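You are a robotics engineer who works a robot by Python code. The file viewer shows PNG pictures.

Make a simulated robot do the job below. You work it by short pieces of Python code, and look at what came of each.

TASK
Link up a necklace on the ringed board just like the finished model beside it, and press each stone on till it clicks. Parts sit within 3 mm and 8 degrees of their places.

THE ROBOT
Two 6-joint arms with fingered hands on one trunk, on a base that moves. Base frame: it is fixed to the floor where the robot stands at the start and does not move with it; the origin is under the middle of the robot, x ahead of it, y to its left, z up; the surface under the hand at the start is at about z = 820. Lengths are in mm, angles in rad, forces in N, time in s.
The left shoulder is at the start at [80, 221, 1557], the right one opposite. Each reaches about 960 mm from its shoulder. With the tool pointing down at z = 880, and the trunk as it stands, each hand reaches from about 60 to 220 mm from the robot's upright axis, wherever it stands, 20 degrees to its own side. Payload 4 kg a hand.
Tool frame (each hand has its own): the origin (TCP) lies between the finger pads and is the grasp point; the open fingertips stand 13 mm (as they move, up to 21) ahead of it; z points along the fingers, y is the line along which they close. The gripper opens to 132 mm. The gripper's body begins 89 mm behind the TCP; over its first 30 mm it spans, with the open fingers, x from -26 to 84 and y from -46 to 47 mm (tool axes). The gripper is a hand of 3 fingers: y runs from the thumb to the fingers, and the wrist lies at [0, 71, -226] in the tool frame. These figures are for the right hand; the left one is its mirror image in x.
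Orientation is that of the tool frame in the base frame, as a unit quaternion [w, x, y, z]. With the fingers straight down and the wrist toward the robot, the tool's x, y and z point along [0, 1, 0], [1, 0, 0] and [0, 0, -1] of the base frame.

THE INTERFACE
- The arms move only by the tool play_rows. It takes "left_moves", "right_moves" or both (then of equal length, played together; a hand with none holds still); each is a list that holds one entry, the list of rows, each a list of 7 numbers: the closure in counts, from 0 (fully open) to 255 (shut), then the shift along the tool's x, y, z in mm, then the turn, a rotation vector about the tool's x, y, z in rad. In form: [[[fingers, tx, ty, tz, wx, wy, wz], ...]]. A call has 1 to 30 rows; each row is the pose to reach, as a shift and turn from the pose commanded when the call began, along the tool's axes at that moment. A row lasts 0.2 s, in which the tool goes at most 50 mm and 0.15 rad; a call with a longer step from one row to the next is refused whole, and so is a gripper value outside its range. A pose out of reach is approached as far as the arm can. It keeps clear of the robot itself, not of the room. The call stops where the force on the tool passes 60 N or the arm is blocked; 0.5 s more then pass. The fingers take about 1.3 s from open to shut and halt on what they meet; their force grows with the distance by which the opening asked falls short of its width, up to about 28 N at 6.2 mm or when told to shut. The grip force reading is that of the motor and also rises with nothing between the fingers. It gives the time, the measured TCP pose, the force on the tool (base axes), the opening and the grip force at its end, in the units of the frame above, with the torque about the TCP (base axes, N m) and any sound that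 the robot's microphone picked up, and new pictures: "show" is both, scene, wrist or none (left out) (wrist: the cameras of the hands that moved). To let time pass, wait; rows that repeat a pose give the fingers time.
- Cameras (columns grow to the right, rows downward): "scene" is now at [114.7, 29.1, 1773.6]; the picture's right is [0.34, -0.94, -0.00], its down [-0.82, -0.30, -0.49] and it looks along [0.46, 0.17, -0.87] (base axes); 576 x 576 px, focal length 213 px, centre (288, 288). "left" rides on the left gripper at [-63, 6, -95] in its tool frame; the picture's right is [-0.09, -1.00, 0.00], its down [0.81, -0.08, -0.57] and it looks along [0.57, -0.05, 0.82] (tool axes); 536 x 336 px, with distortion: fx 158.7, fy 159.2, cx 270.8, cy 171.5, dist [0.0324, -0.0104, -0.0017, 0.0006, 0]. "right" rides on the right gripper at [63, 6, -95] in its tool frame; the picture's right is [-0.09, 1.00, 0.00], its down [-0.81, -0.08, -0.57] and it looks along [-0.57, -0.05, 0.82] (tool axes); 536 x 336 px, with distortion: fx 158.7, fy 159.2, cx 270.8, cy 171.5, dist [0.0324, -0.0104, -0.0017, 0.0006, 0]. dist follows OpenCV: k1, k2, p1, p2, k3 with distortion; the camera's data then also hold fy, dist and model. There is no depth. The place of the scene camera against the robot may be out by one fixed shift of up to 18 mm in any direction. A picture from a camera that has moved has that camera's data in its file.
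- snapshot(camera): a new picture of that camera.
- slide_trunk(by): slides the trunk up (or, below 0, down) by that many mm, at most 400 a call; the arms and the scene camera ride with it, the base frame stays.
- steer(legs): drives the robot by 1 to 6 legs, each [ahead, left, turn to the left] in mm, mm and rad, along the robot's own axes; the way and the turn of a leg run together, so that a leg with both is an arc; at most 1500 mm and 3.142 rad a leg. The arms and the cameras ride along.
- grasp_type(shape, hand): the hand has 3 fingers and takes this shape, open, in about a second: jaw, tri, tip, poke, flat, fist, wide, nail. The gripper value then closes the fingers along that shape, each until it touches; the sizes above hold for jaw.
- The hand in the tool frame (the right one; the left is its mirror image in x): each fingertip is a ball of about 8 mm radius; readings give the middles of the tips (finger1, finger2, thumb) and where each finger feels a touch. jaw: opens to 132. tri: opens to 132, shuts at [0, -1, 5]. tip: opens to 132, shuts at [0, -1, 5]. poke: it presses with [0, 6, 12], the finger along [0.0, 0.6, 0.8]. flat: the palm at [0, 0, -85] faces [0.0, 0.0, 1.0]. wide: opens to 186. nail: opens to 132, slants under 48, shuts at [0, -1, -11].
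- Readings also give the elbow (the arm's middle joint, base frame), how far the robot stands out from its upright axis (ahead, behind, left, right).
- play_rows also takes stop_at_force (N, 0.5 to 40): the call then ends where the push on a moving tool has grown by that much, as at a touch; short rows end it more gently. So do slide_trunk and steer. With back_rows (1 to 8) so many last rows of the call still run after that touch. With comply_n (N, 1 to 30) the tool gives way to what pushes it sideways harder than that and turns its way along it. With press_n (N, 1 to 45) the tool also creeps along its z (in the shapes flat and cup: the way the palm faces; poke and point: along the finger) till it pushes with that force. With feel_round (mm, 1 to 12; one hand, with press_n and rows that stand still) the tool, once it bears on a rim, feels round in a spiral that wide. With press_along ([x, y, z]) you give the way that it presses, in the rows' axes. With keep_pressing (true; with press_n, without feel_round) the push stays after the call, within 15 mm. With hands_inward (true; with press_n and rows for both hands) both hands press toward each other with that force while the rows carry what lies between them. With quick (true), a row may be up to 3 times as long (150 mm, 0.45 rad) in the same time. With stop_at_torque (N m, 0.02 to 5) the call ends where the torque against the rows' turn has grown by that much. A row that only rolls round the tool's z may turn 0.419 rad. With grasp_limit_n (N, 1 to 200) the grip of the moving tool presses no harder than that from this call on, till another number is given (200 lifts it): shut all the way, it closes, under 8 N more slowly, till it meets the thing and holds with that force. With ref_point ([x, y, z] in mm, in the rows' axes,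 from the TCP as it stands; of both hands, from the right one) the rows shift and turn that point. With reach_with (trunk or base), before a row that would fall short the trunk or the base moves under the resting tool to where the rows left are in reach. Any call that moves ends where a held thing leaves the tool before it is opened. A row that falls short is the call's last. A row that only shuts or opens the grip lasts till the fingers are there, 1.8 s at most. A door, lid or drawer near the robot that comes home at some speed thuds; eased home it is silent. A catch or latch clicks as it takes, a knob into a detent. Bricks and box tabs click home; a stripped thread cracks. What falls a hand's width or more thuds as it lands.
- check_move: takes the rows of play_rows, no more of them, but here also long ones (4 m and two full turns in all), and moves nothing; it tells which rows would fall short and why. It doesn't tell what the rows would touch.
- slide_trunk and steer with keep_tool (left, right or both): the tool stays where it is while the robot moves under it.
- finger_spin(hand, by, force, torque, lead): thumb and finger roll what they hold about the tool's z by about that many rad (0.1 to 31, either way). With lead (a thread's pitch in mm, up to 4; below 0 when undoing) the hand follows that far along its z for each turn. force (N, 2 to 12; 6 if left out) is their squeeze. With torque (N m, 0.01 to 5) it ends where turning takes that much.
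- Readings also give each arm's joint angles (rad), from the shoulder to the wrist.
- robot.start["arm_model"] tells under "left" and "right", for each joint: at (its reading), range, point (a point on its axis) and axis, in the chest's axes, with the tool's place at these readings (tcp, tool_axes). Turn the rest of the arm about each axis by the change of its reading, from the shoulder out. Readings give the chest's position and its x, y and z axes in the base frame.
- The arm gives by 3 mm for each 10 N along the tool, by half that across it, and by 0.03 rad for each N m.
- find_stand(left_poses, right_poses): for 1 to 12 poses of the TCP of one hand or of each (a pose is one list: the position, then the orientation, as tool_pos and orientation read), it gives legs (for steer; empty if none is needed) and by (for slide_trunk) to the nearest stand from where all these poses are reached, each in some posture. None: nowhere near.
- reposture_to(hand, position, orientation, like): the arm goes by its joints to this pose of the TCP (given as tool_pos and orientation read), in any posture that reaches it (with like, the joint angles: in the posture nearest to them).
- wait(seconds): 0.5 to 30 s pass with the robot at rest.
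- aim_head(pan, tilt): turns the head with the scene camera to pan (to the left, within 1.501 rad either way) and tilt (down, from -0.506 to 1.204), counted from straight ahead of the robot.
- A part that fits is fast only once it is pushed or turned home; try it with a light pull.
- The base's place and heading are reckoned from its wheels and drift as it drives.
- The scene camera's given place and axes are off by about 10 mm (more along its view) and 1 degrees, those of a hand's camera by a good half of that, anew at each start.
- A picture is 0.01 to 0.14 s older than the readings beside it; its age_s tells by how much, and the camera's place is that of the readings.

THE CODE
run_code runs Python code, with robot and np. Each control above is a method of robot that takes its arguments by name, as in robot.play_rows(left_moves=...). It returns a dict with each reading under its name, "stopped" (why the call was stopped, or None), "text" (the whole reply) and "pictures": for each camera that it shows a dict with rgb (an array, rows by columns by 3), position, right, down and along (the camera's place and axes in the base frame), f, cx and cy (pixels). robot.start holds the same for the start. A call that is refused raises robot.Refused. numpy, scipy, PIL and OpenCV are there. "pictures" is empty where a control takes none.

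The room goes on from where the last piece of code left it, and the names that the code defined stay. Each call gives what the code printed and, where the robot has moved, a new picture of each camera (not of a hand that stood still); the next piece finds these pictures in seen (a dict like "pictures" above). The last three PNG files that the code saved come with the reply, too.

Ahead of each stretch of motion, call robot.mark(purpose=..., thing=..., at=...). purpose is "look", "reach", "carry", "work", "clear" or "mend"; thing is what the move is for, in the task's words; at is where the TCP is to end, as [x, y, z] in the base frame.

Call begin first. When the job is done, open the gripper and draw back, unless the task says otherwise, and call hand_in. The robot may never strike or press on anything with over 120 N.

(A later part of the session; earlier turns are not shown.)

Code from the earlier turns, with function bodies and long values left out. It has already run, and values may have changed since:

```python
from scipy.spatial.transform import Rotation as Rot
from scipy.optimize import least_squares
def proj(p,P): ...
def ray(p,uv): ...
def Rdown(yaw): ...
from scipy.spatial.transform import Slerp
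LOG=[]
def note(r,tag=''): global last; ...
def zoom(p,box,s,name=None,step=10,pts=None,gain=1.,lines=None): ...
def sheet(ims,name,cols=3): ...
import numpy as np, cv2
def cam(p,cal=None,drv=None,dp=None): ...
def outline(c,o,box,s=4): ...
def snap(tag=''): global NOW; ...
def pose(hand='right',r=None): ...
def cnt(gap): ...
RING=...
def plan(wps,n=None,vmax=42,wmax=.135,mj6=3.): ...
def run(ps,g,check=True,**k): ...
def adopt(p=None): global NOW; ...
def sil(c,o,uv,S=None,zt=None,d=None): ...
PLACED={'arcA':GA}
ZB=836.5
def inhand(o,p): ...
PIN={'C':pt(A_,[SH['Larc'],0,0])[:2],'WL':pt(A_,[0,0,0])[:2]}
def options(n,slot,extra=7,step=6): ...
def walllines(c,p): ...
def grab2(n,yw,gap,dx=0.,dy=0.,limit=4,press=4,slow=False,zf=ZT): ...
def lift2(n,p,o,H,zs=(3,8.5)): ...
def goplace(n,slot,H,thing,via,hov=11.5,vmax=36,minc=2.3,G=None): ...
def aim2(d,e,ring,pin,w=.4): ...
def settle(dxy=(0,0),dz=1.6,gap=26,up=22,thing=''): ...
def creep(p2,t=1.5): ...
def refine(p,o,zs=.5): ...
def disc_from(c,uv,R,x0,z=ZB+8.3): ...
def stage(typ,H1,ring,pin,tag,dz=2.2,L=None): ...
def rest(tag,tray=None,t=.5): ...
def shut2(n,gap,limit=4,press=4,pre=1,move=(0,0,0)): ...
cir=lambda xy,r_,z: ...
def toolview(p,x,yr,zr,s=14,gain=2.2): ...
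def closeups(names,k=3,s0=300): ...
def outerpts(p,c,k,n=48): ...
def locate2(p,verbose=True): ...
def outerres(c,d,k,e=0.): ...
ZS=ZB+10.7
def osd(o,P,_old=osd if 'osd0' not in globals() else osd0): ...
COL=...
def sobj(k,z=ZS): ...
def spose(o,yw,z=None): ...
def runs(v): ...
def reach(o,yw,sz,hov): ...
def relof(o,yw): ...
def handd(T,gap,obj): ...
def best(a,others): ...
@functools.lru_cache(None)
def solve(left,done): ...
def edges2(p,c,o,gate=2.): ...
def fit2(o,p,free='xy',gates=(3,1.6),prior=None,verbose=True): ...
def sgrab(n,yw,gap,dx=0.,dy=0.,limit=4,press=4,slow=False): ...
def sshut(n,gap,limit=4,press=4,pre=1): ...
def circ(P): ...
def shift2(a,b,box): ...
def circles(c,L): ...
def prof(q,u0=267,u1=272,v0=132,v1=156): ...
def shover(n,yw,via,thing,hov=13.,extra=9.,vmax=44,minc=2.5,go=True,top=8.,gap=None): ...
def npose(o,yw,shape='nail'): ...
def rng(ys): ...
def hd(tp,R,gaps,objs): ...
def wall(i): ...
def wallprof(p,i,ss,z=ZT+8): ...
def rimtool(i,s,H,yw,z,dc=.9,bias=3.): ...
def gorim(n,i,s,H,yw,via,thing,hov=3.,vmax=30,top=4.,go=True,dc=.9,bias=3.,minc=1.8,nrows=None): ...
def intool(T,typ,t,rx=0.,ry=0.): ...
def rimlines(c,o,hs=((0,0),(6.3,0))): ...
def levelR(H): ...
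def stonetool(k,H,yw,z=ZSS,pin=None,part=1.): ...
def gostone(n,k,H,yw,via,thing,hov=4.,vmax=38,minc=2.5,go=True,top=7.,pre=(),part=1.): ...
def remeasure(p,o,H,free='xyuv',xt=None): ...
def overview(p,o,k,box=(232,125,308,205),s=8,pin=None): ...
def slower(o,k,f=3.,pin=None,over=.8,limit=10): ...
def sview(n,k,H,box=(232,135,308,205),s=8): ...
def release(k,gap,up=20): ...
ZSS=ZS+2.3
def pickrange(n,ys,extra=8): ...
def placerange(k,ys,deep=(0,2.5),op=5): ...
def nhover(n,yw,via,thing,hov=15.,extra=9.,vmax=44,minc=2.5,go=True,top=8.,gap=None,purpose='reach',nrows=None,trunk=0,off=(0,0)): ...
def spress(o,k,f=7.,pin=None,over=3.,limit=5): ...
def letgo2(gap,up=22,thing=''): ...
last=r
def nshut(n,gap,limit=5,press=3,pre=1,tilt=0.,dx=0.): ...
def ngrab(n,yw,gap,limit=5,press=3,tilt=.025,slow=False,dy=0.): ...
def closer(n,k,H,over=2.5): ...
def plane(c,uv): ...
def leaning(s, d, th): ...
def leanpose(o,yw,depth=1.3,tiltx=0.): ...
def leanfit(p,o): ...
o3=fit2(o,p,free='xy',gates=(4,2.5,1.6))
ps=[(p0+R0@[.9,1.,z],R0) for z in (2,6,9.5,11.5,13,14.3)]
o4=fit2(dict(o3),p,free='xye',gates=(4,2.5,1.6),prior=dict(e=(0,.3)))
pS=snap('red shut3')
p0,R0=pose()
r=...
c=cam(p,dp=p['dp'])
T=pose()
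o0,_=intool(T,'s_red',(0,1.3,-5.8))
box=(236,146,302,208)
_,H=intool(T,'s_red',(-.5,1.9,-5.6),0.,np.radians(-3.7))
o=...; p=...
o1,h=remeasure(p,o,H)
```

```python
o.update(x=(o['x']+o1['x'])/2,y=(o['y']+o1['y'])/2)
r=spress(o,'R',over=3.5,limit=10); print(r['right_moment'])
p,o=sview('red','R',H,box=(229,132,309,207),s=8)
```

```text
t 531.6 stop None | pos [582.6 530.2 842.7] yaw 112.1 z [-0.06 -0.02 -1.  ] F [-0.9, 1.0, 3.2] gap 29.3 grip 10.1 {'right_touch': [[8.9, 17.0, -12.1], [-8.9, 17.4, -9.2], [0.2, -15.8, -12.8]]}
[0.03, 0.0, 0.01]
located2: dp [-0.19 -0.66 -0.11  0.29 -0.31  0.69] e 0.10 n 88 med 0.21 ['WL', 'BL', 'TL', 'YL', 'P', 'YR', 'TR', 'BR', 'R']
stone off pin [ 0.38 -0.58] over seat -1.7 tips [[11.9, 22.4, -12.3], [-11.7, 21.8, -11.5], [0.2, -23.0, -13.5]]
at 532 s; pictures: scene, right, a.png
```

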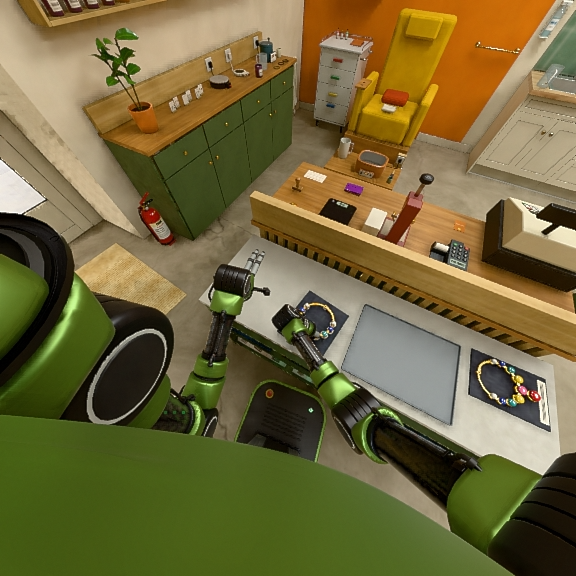

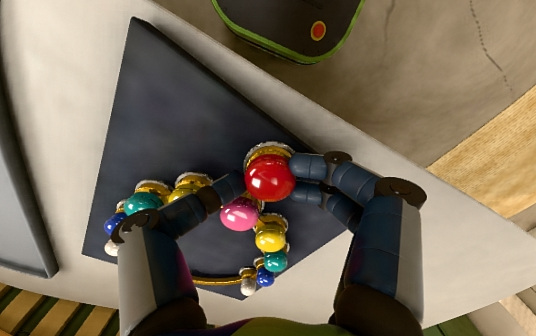

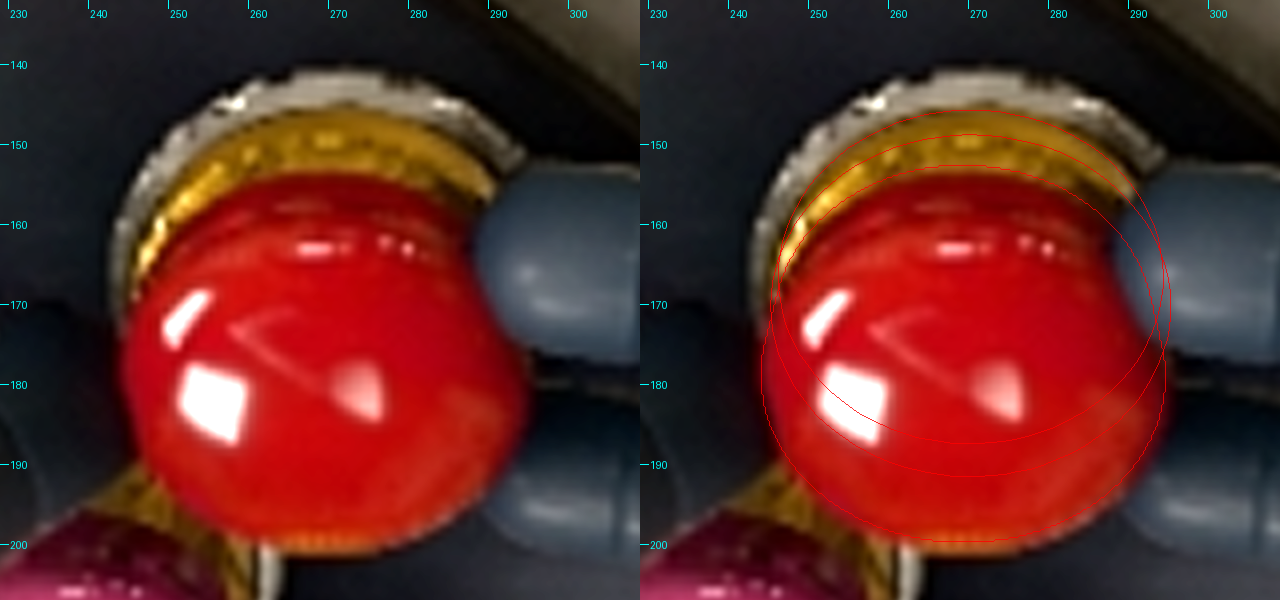

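```python
r=run([pose()]*4,255,check=False,press_n=8); print(r['right_moment'])
p,o=sview('red','R',H,box=(229,132,309,207),s=8)
```

```text
t 532.5 stop None | pos [581.3 530.8 842. ] yaw 112.2 z [-0.06 -0.02 -1.  ] F [-0.3, 0.5, 6.2] gap 29.3 grip 10.1 {'right_touch': [[9.7, 17.3, -12.1], [-9.6, 16.8, -7.6], [0.4, -15.7, -13.2]], 'heard': 'snap'}
  >> ['heard: snap']
[0.04, -0.07, 0.01]
located2: dp [ 0.69 -0.37  0.23  0.6   0.61  0.6 ] e 0.14 n 94 med 0.22 ['WL', 'BL', 'TL', 'YL', 'P', 'YR', 'TR', 'BR', 'WR', 'R']
stone off pin [ 0.08 -0.36] over seat -2.4 tips [[12.1, 21.1, -11.5], [-12.4, 22.1, -11.9], [0.2, -23.0, -13.5]]
at 533 s; pictures: scene, a.png
```

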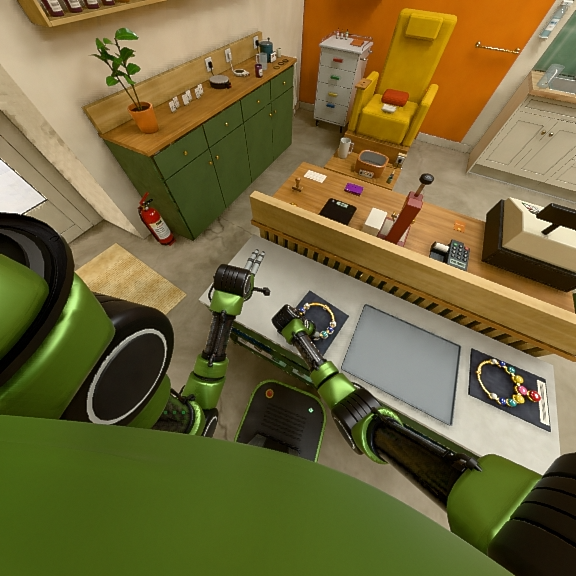

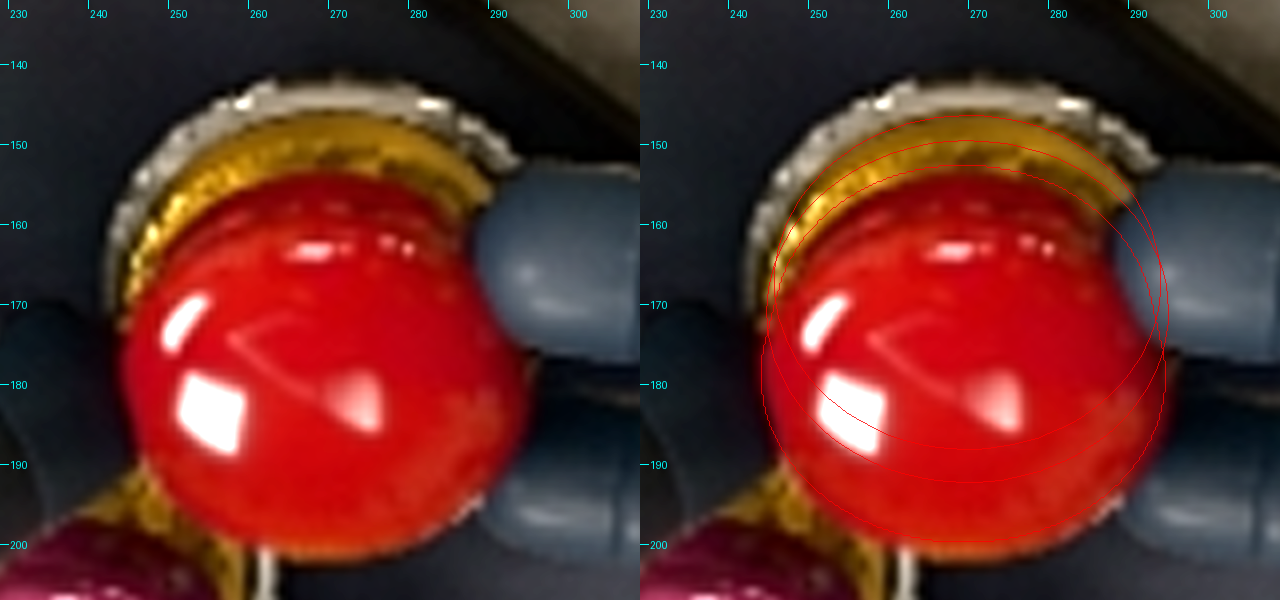

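```python
p0,R0=pose(); PLACED['sR']=sobj('R',ZSS); Re=Rdown(np.radians(125)); e_=np.array([612,512,935.])
robot.mark(purpose='clear',thing='red stone',at=list(e_))
S_=Slerp([0,1],Rot.from_matrix(np.array([R0,Re])))
ps=[(p0+[0,0,1.2],R0),(p0+[0,0,2.8],R0),(p0+[0,0,11],R0),(p0+[0,0,28],R0)]+[(np.r_[(p0+(e_-p0)*u)[:2],z],S_(u).as_matrix()) for u,z in ((.15,893),(.45,913),(.78,928),(1,935))]
r=run(ps,[cnt(39)]*5+[cnt(70),0,0])
r=note(robot.wait(seconds=.6)) if r['right_finger_gap']<125 else r
p=snap('final1'); locate2(p); adopt(); zoom(p,(120,60,440,300),4.2,'a.png',step=0,gain=1.2)
```

```text
ik err max 0.1 qmin [-0.88  0.07  0.    1.21 -0.7  -1.86 -1.49] qmax [-0.83  0.17  0.    1.61 -0.59 -1.76 -1.12] end [-0.83  0.07  0.    1.61 -0.7  -1.78 -1.49]
t 534.7 stop None | pos [611.5 510.1 931.5] yaw 124.9 z [-0.   -0.01 -1.  ] F [0.4, 0.2, 0.2] gap 130.5 grip 0.2 {}
located2: dp [ 0.41  0.01  0.04 -0.1   0.35 -0.28] e 0.05 n 164 med 0.18 ['C', 'WL', 'BL', 'TL', 'YL', 'P', 'YR', 'TR', 'BR', 'WR', 'R']
at 535 s; pictures: scene, right, a.png
```

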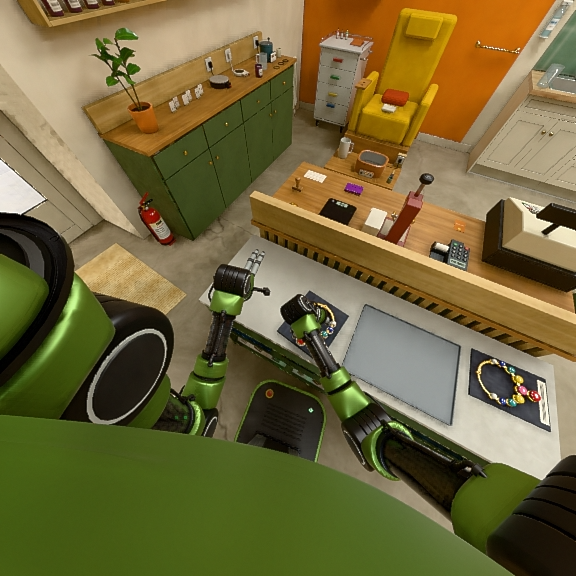

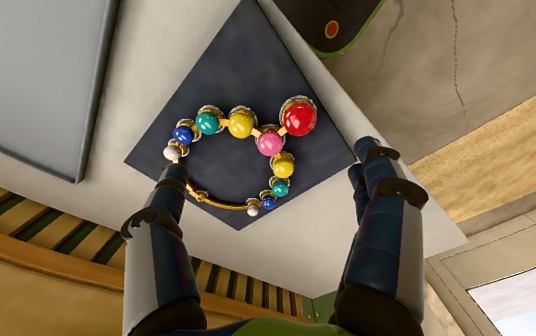

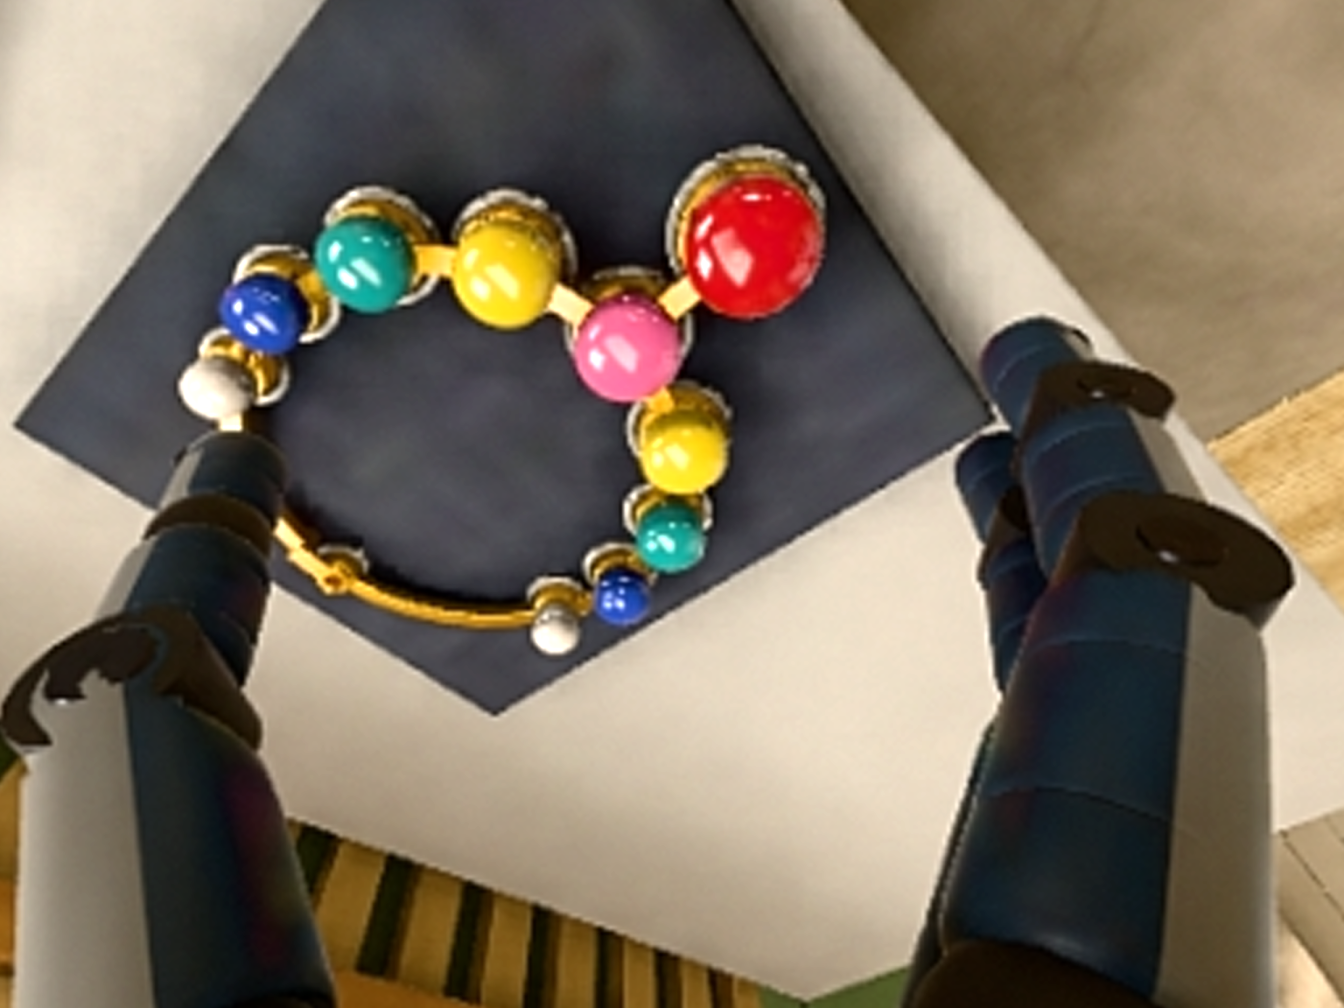

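```python
pF=p; tags=['final1','P set','red over R','red at R','YR set','TR set']
PS=[[q for q in LOG if q['tag']==t][-1] for t in tags]
for k in COL:
    obs=[]
    for q in PS:
        if k=='R' and q['tag']!='final1' or k=='P' and q['tag'] in('YR set','TR set') or k=='YR' and q['tag']=='TR set': continue
        c=cam(q,dp=q['dp']); o=dict(sobj(k,ZS+1.6),e=0.); uv0=np.ravel(proj(c,[np.r_[PIN[k],ZS+8]]))
        if not(15<uv0[0]<520 and 15<uv0[1]<320): continue
        try:
            o=fit2(o,q,free='xye',gates=(2.5,1.6),prior=dict(e=(0,.3)),verbose=False)
            if len(q['uv2'])>=25: obs.append((c,ray(c,q['uv2']),o['e']))
        except Exception as ex: pass
    def f(x):
        r=np.concatenate([sil(c,dict(sobj(k,x[2]),x=x[0],y=x[1],e=e),None,d=d) for c,d,e in obs]); return np.r_[np.sign(r)*np.sqrt(np.log1p((r/.4)**2))*.8,(x[2]-ZS-1.6)/1.5]
    s=least_squares(f,np.r_[PIN[k],ZS+1.6]); print(k,COL[k],'views',len(obs),'off ring',(s.x[:2]-RING[k]).round(1),'over eye %.1f'%(s.x[2]-ZS))
ims=[]
for q in [PS[0],PS[1],PS[4],PS[5]]:
    c=cam(q,dp=q['dp']); u,v=np.ravel(proj(c,[np.r_[RING['C'],ZB+9]])); ims.append(zoom(q,(u-22,v-22,u+22,v+22),10,step=0,gain=1.3))
pm=[q for q in LOG if q['tag']=='blue1 hover'][-1]; ims.append(zoom(pm,(303,235,347,279),10,step=0,gain=1.2))
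ql=[q for q in LOG if q['tag']=='red lifted3'][-1]; ims.append(zoom(ql,(258,200,346,256),5,step=0,gain=1.4))
sheet(ims,'a.png')
```

```text
WL white views 4 off ring [1.  0.8] over eye 0.5
WR white views 6 off ring [ 0.2 -0.4] over eye 1.5
BL blue views 6 off ring [-0.4 -0.1] over eye 1.4
BR blue views 6 off ring [-0.1  0.2] over eye 1.8
TL teal views 6 off ring [-0.4  0.2] over eye 1.4
TR teal views 6 off ring [-0.7 -0.3] over eye 1.6
YL yellow views 6 off ring [-0.5  0.4] over eye 1.5
YR yellow views 5 off ring [-0.6 -0.3] over eye 1.5
P pink views 4 off ring [-0.4 -0. ] over eye 1.5
R red views 1 off ring [0.  0.1] over eye 1.4
at 535 s; pictures: a.png
```

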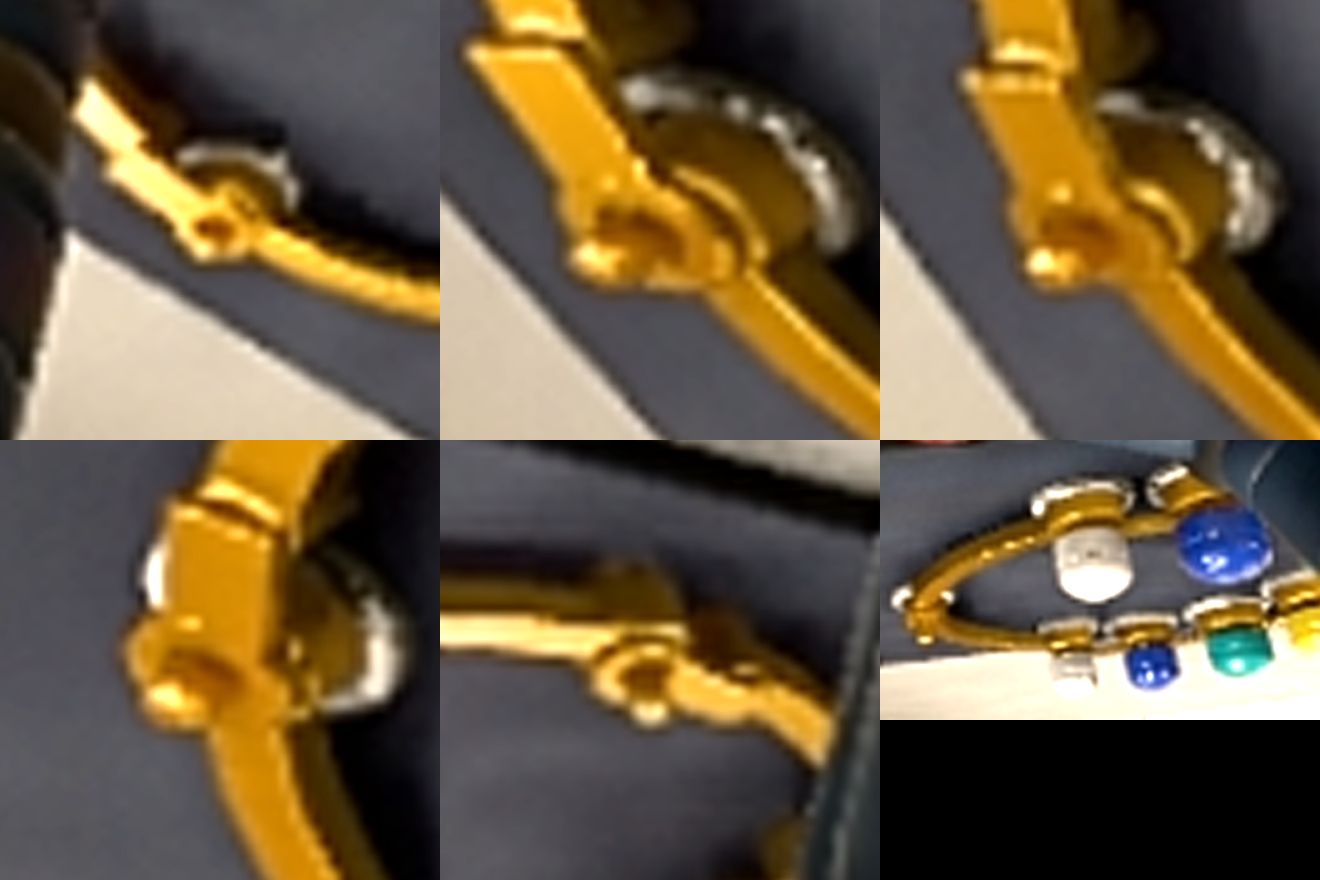

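```python
e_=np.array([545,350,985.]); robot.mark(purpose='clear',thing='necklace',at=list(e_))
r=run(plan([(e_,120)],vmax=40),0)
s_=robot.snapshot(camera='scene')['pictures']['scene']
sheet([zoom(s_,(275,285,355,365),8,step=0),zoom(s_,(468,342,548,422),8,step=0)],'a.png')
p=snap('final2'); print(last['text'])
```

```text
ik err max 0.0 qmin [-0.81 -0.32  0.    1.68 -0.72 -1.81 -1.71] qmax [-0.58  0.02  0.    2.14 -0.7  -1.78 -1.51] end [-0.58 -0.32  0.    2.14 -0.71 -1.78 -1.71]
t 537.2 stop None | pos [545.5 352.1 984.7] yaw 119.9 z [ 0.  0. -1.] F [-0.5, -0.7, 0.5] gap 131.7 grip 0.1 {}
clock: 537.2
left_tool_pos: [687.5, 756.7, 1097.3]
left_orientation: [0.291, 0.632, 0.617, 0.368]
left_force: [0.2, -0.5, 0.0]
left_moment: [-0.01, -0.03, 0.02]
left_finger_gap: 131.7
left_grasp_force: 0.0
left_shape: jaw
left_fingertips: [[-12.1, 73.7, 5.3], [11.5, 74.1, 4.9], [-0.4, -74.2, 3.9]]
left_joint angles: [0.089, -0.319, 0.0, 2.347, -0.094, -1.747, -0.079]
left_elbow: [216.6, 710.4, 1162.6]
right_tool_pos: [545.5, 352.1, 984.7]
right_orientation: [0.002, -0.258, 0.966, 0.0]
right_force: [-0.5, -0.7, 0.5]
right_moment: [-0.02, -0.01, -0.02]
right_finger_gap: 131.7
right_grasp_force: 0.1
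right_shape: nail
right_fingertips: [[12.7, 74.2, 5.0], [-12.4, 74.1, 5.5], [-0.2, -75.4, 3.8]]
right_joint angles: [-0.585, -0.319, 0.0, 2.131, -0.719, -1.777, -1.695]
right_elbow: [220.5, 231.1, 1162.5]
right joints allow a turn about the tool's z of: [0.349, -1.222]
trunk travel left (down, up): [-786.0, 54.0]
robot x, y, heading: [213.3, 493.0, -0.025]
stands out: [526.0, 290.0, 299.0, 339.0]
chest position: [215.2, 496.8, 1533.4]
chest axes: [[0.9998, -0.0211, -0.0008], [0.0211, 0.9998, -0.0001], [0.0008, 0.0001, 1.0]]
head pan, tilt: [0.349, 1.054]
at 537 s; pictures: scene, right, a.png
```

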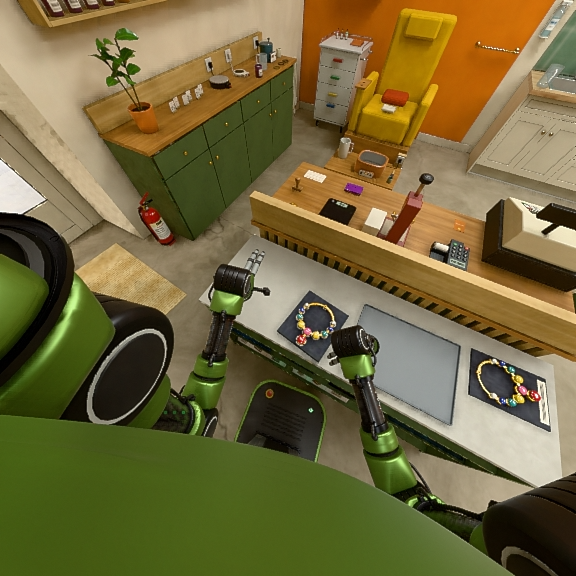

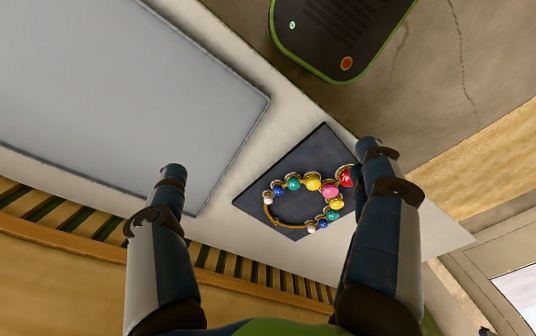

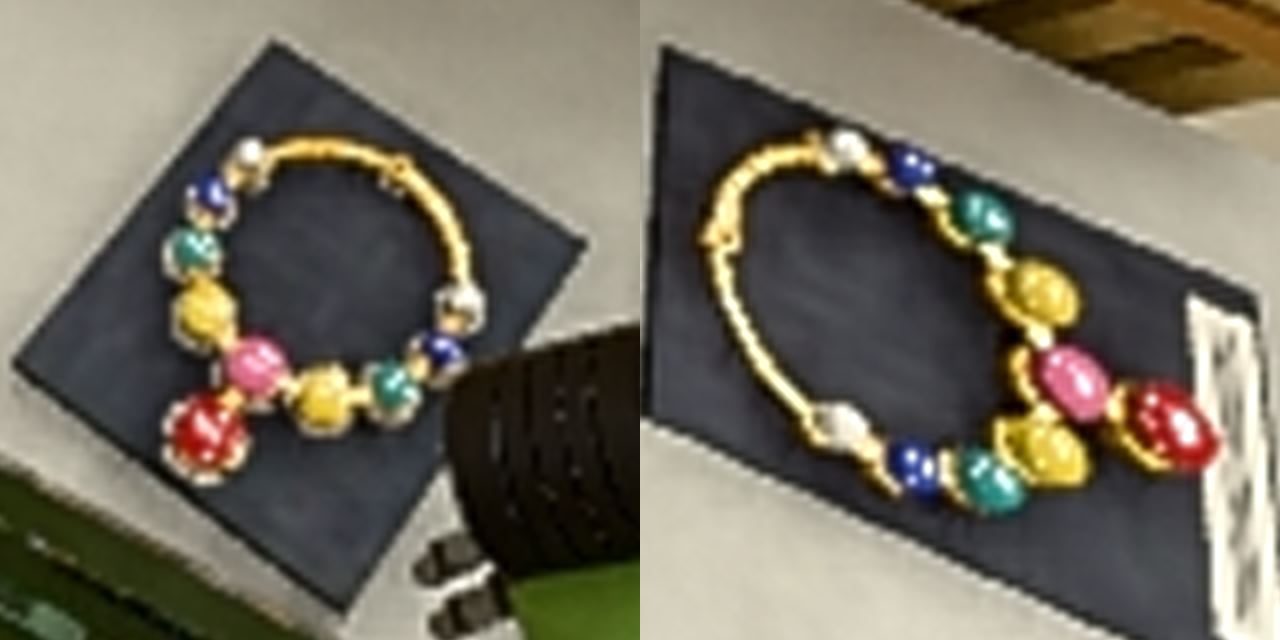

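```python
from PIL import Image
r = robot.snapshot(camera="scene")
p = r["pictures"]["scene"] if "pictures" in r and "scene" in r["pictures"] else r
im = Image.fromarray(np.asarray(p["rgb"]).astype(np.uint8))
im.resize((1152,1152), Image.LANCZOS).save("final_scene.png")
r2 = robot.snapshot(camera="right")
p2 = r2["pictures"]["right"]
Image.fromarray(np.asarray(p2["rgb"]).astype(np.uint8)).resize((1608,1008), Image.LANCZOS).save("final_right.png")
print(r.get("text","")[:1500])
```

```text
taken
at 537 s; pictures: final_scene.png, final_right.png
```

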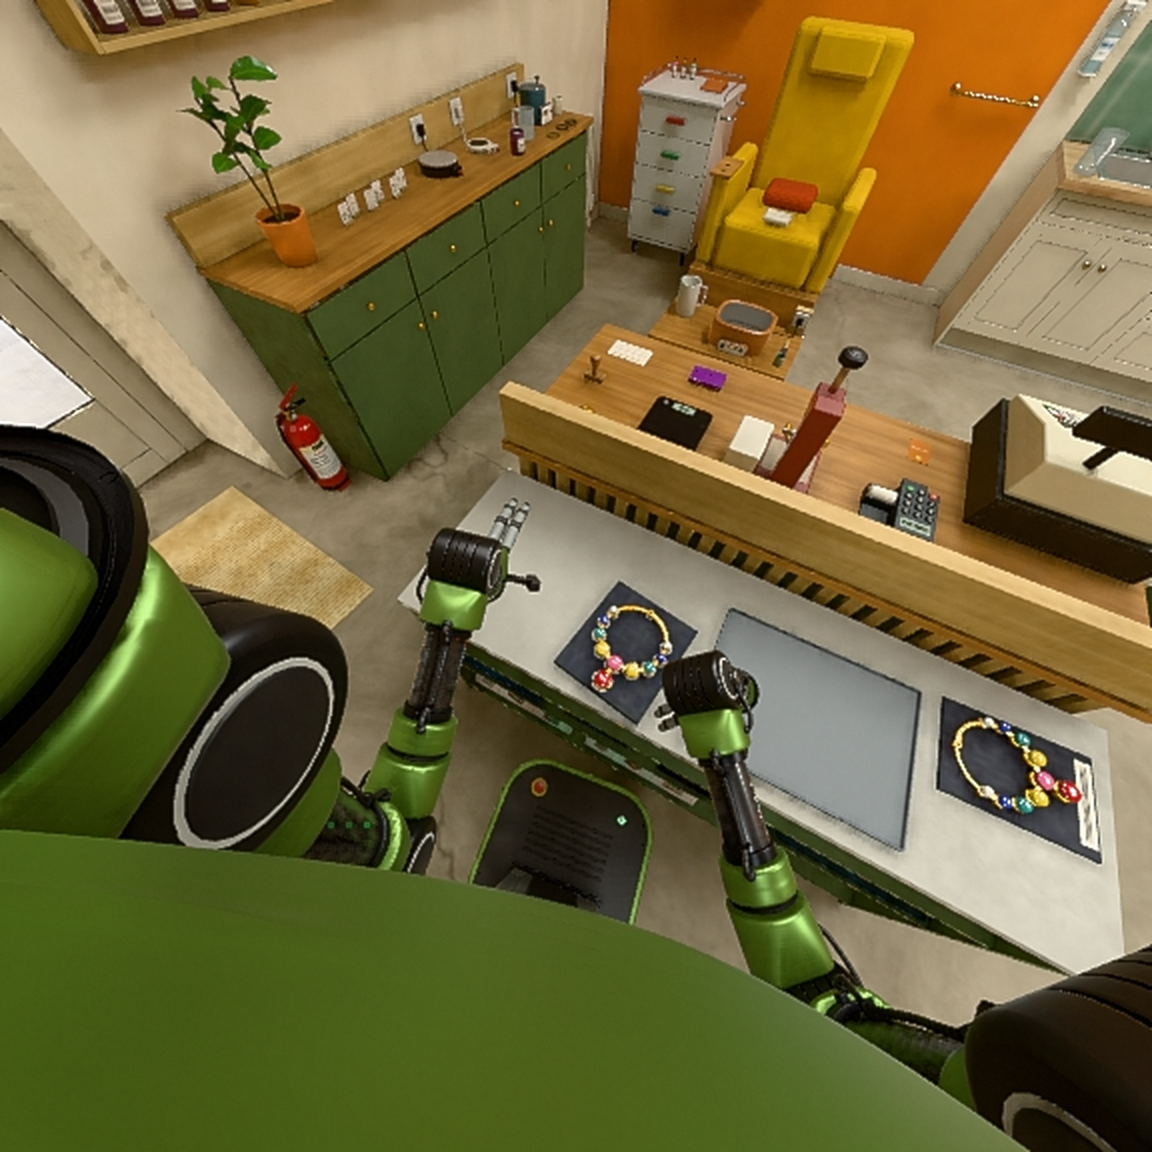

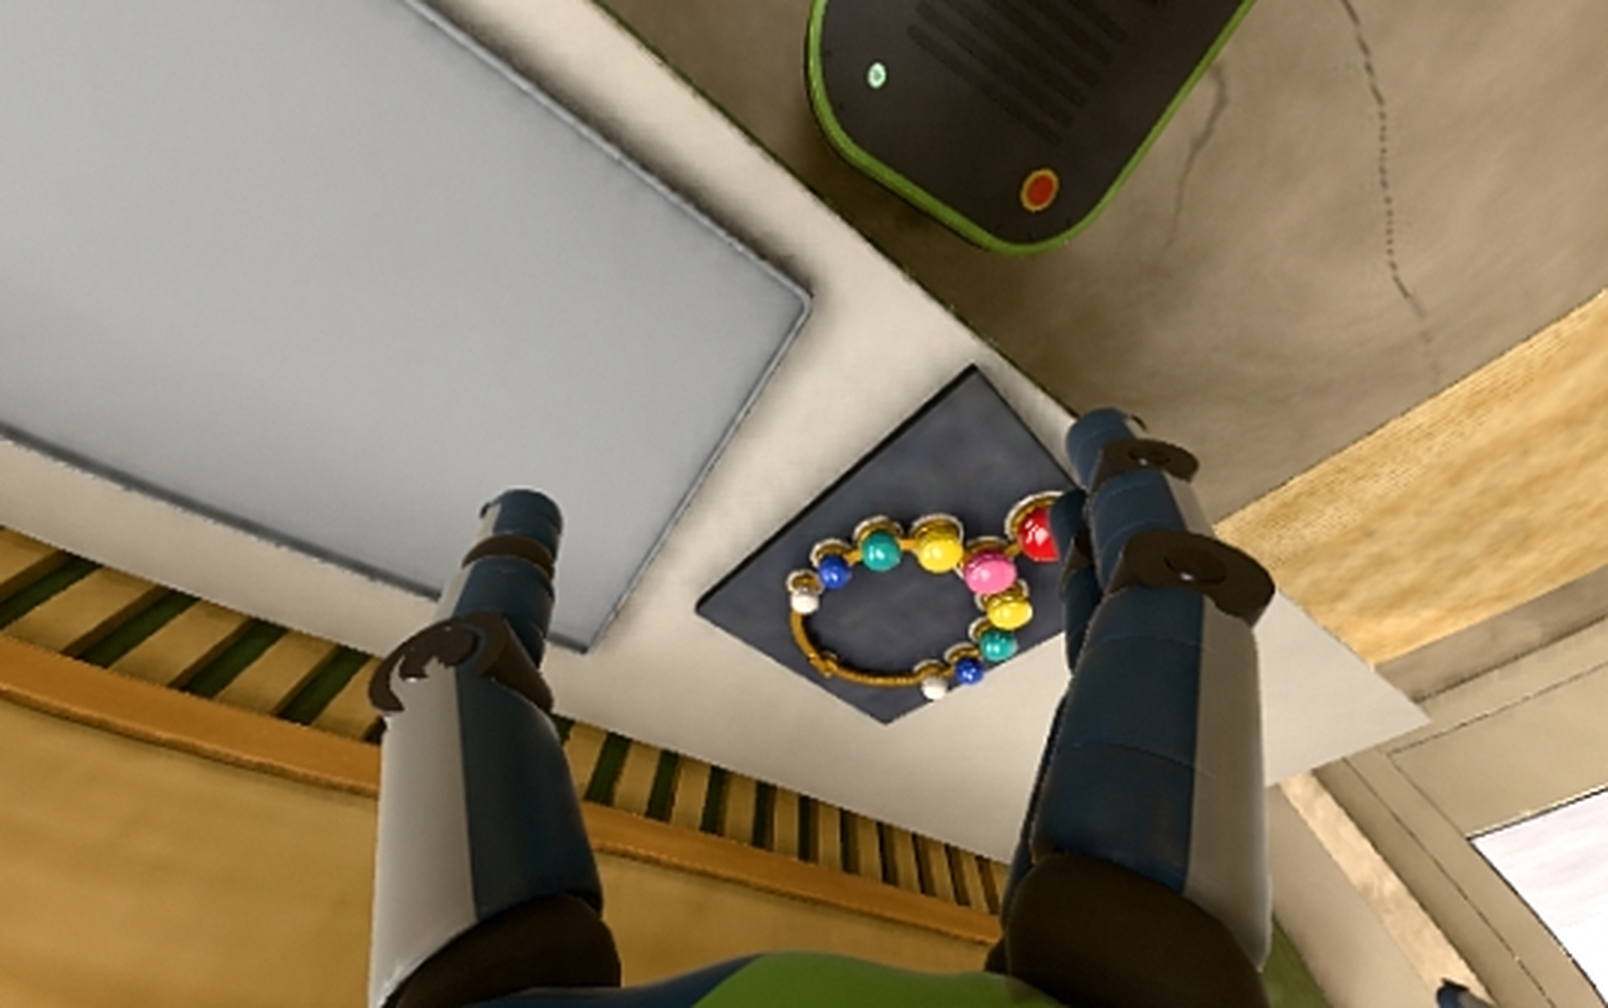

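Request:
hand_in()

```text
Handed in.
```

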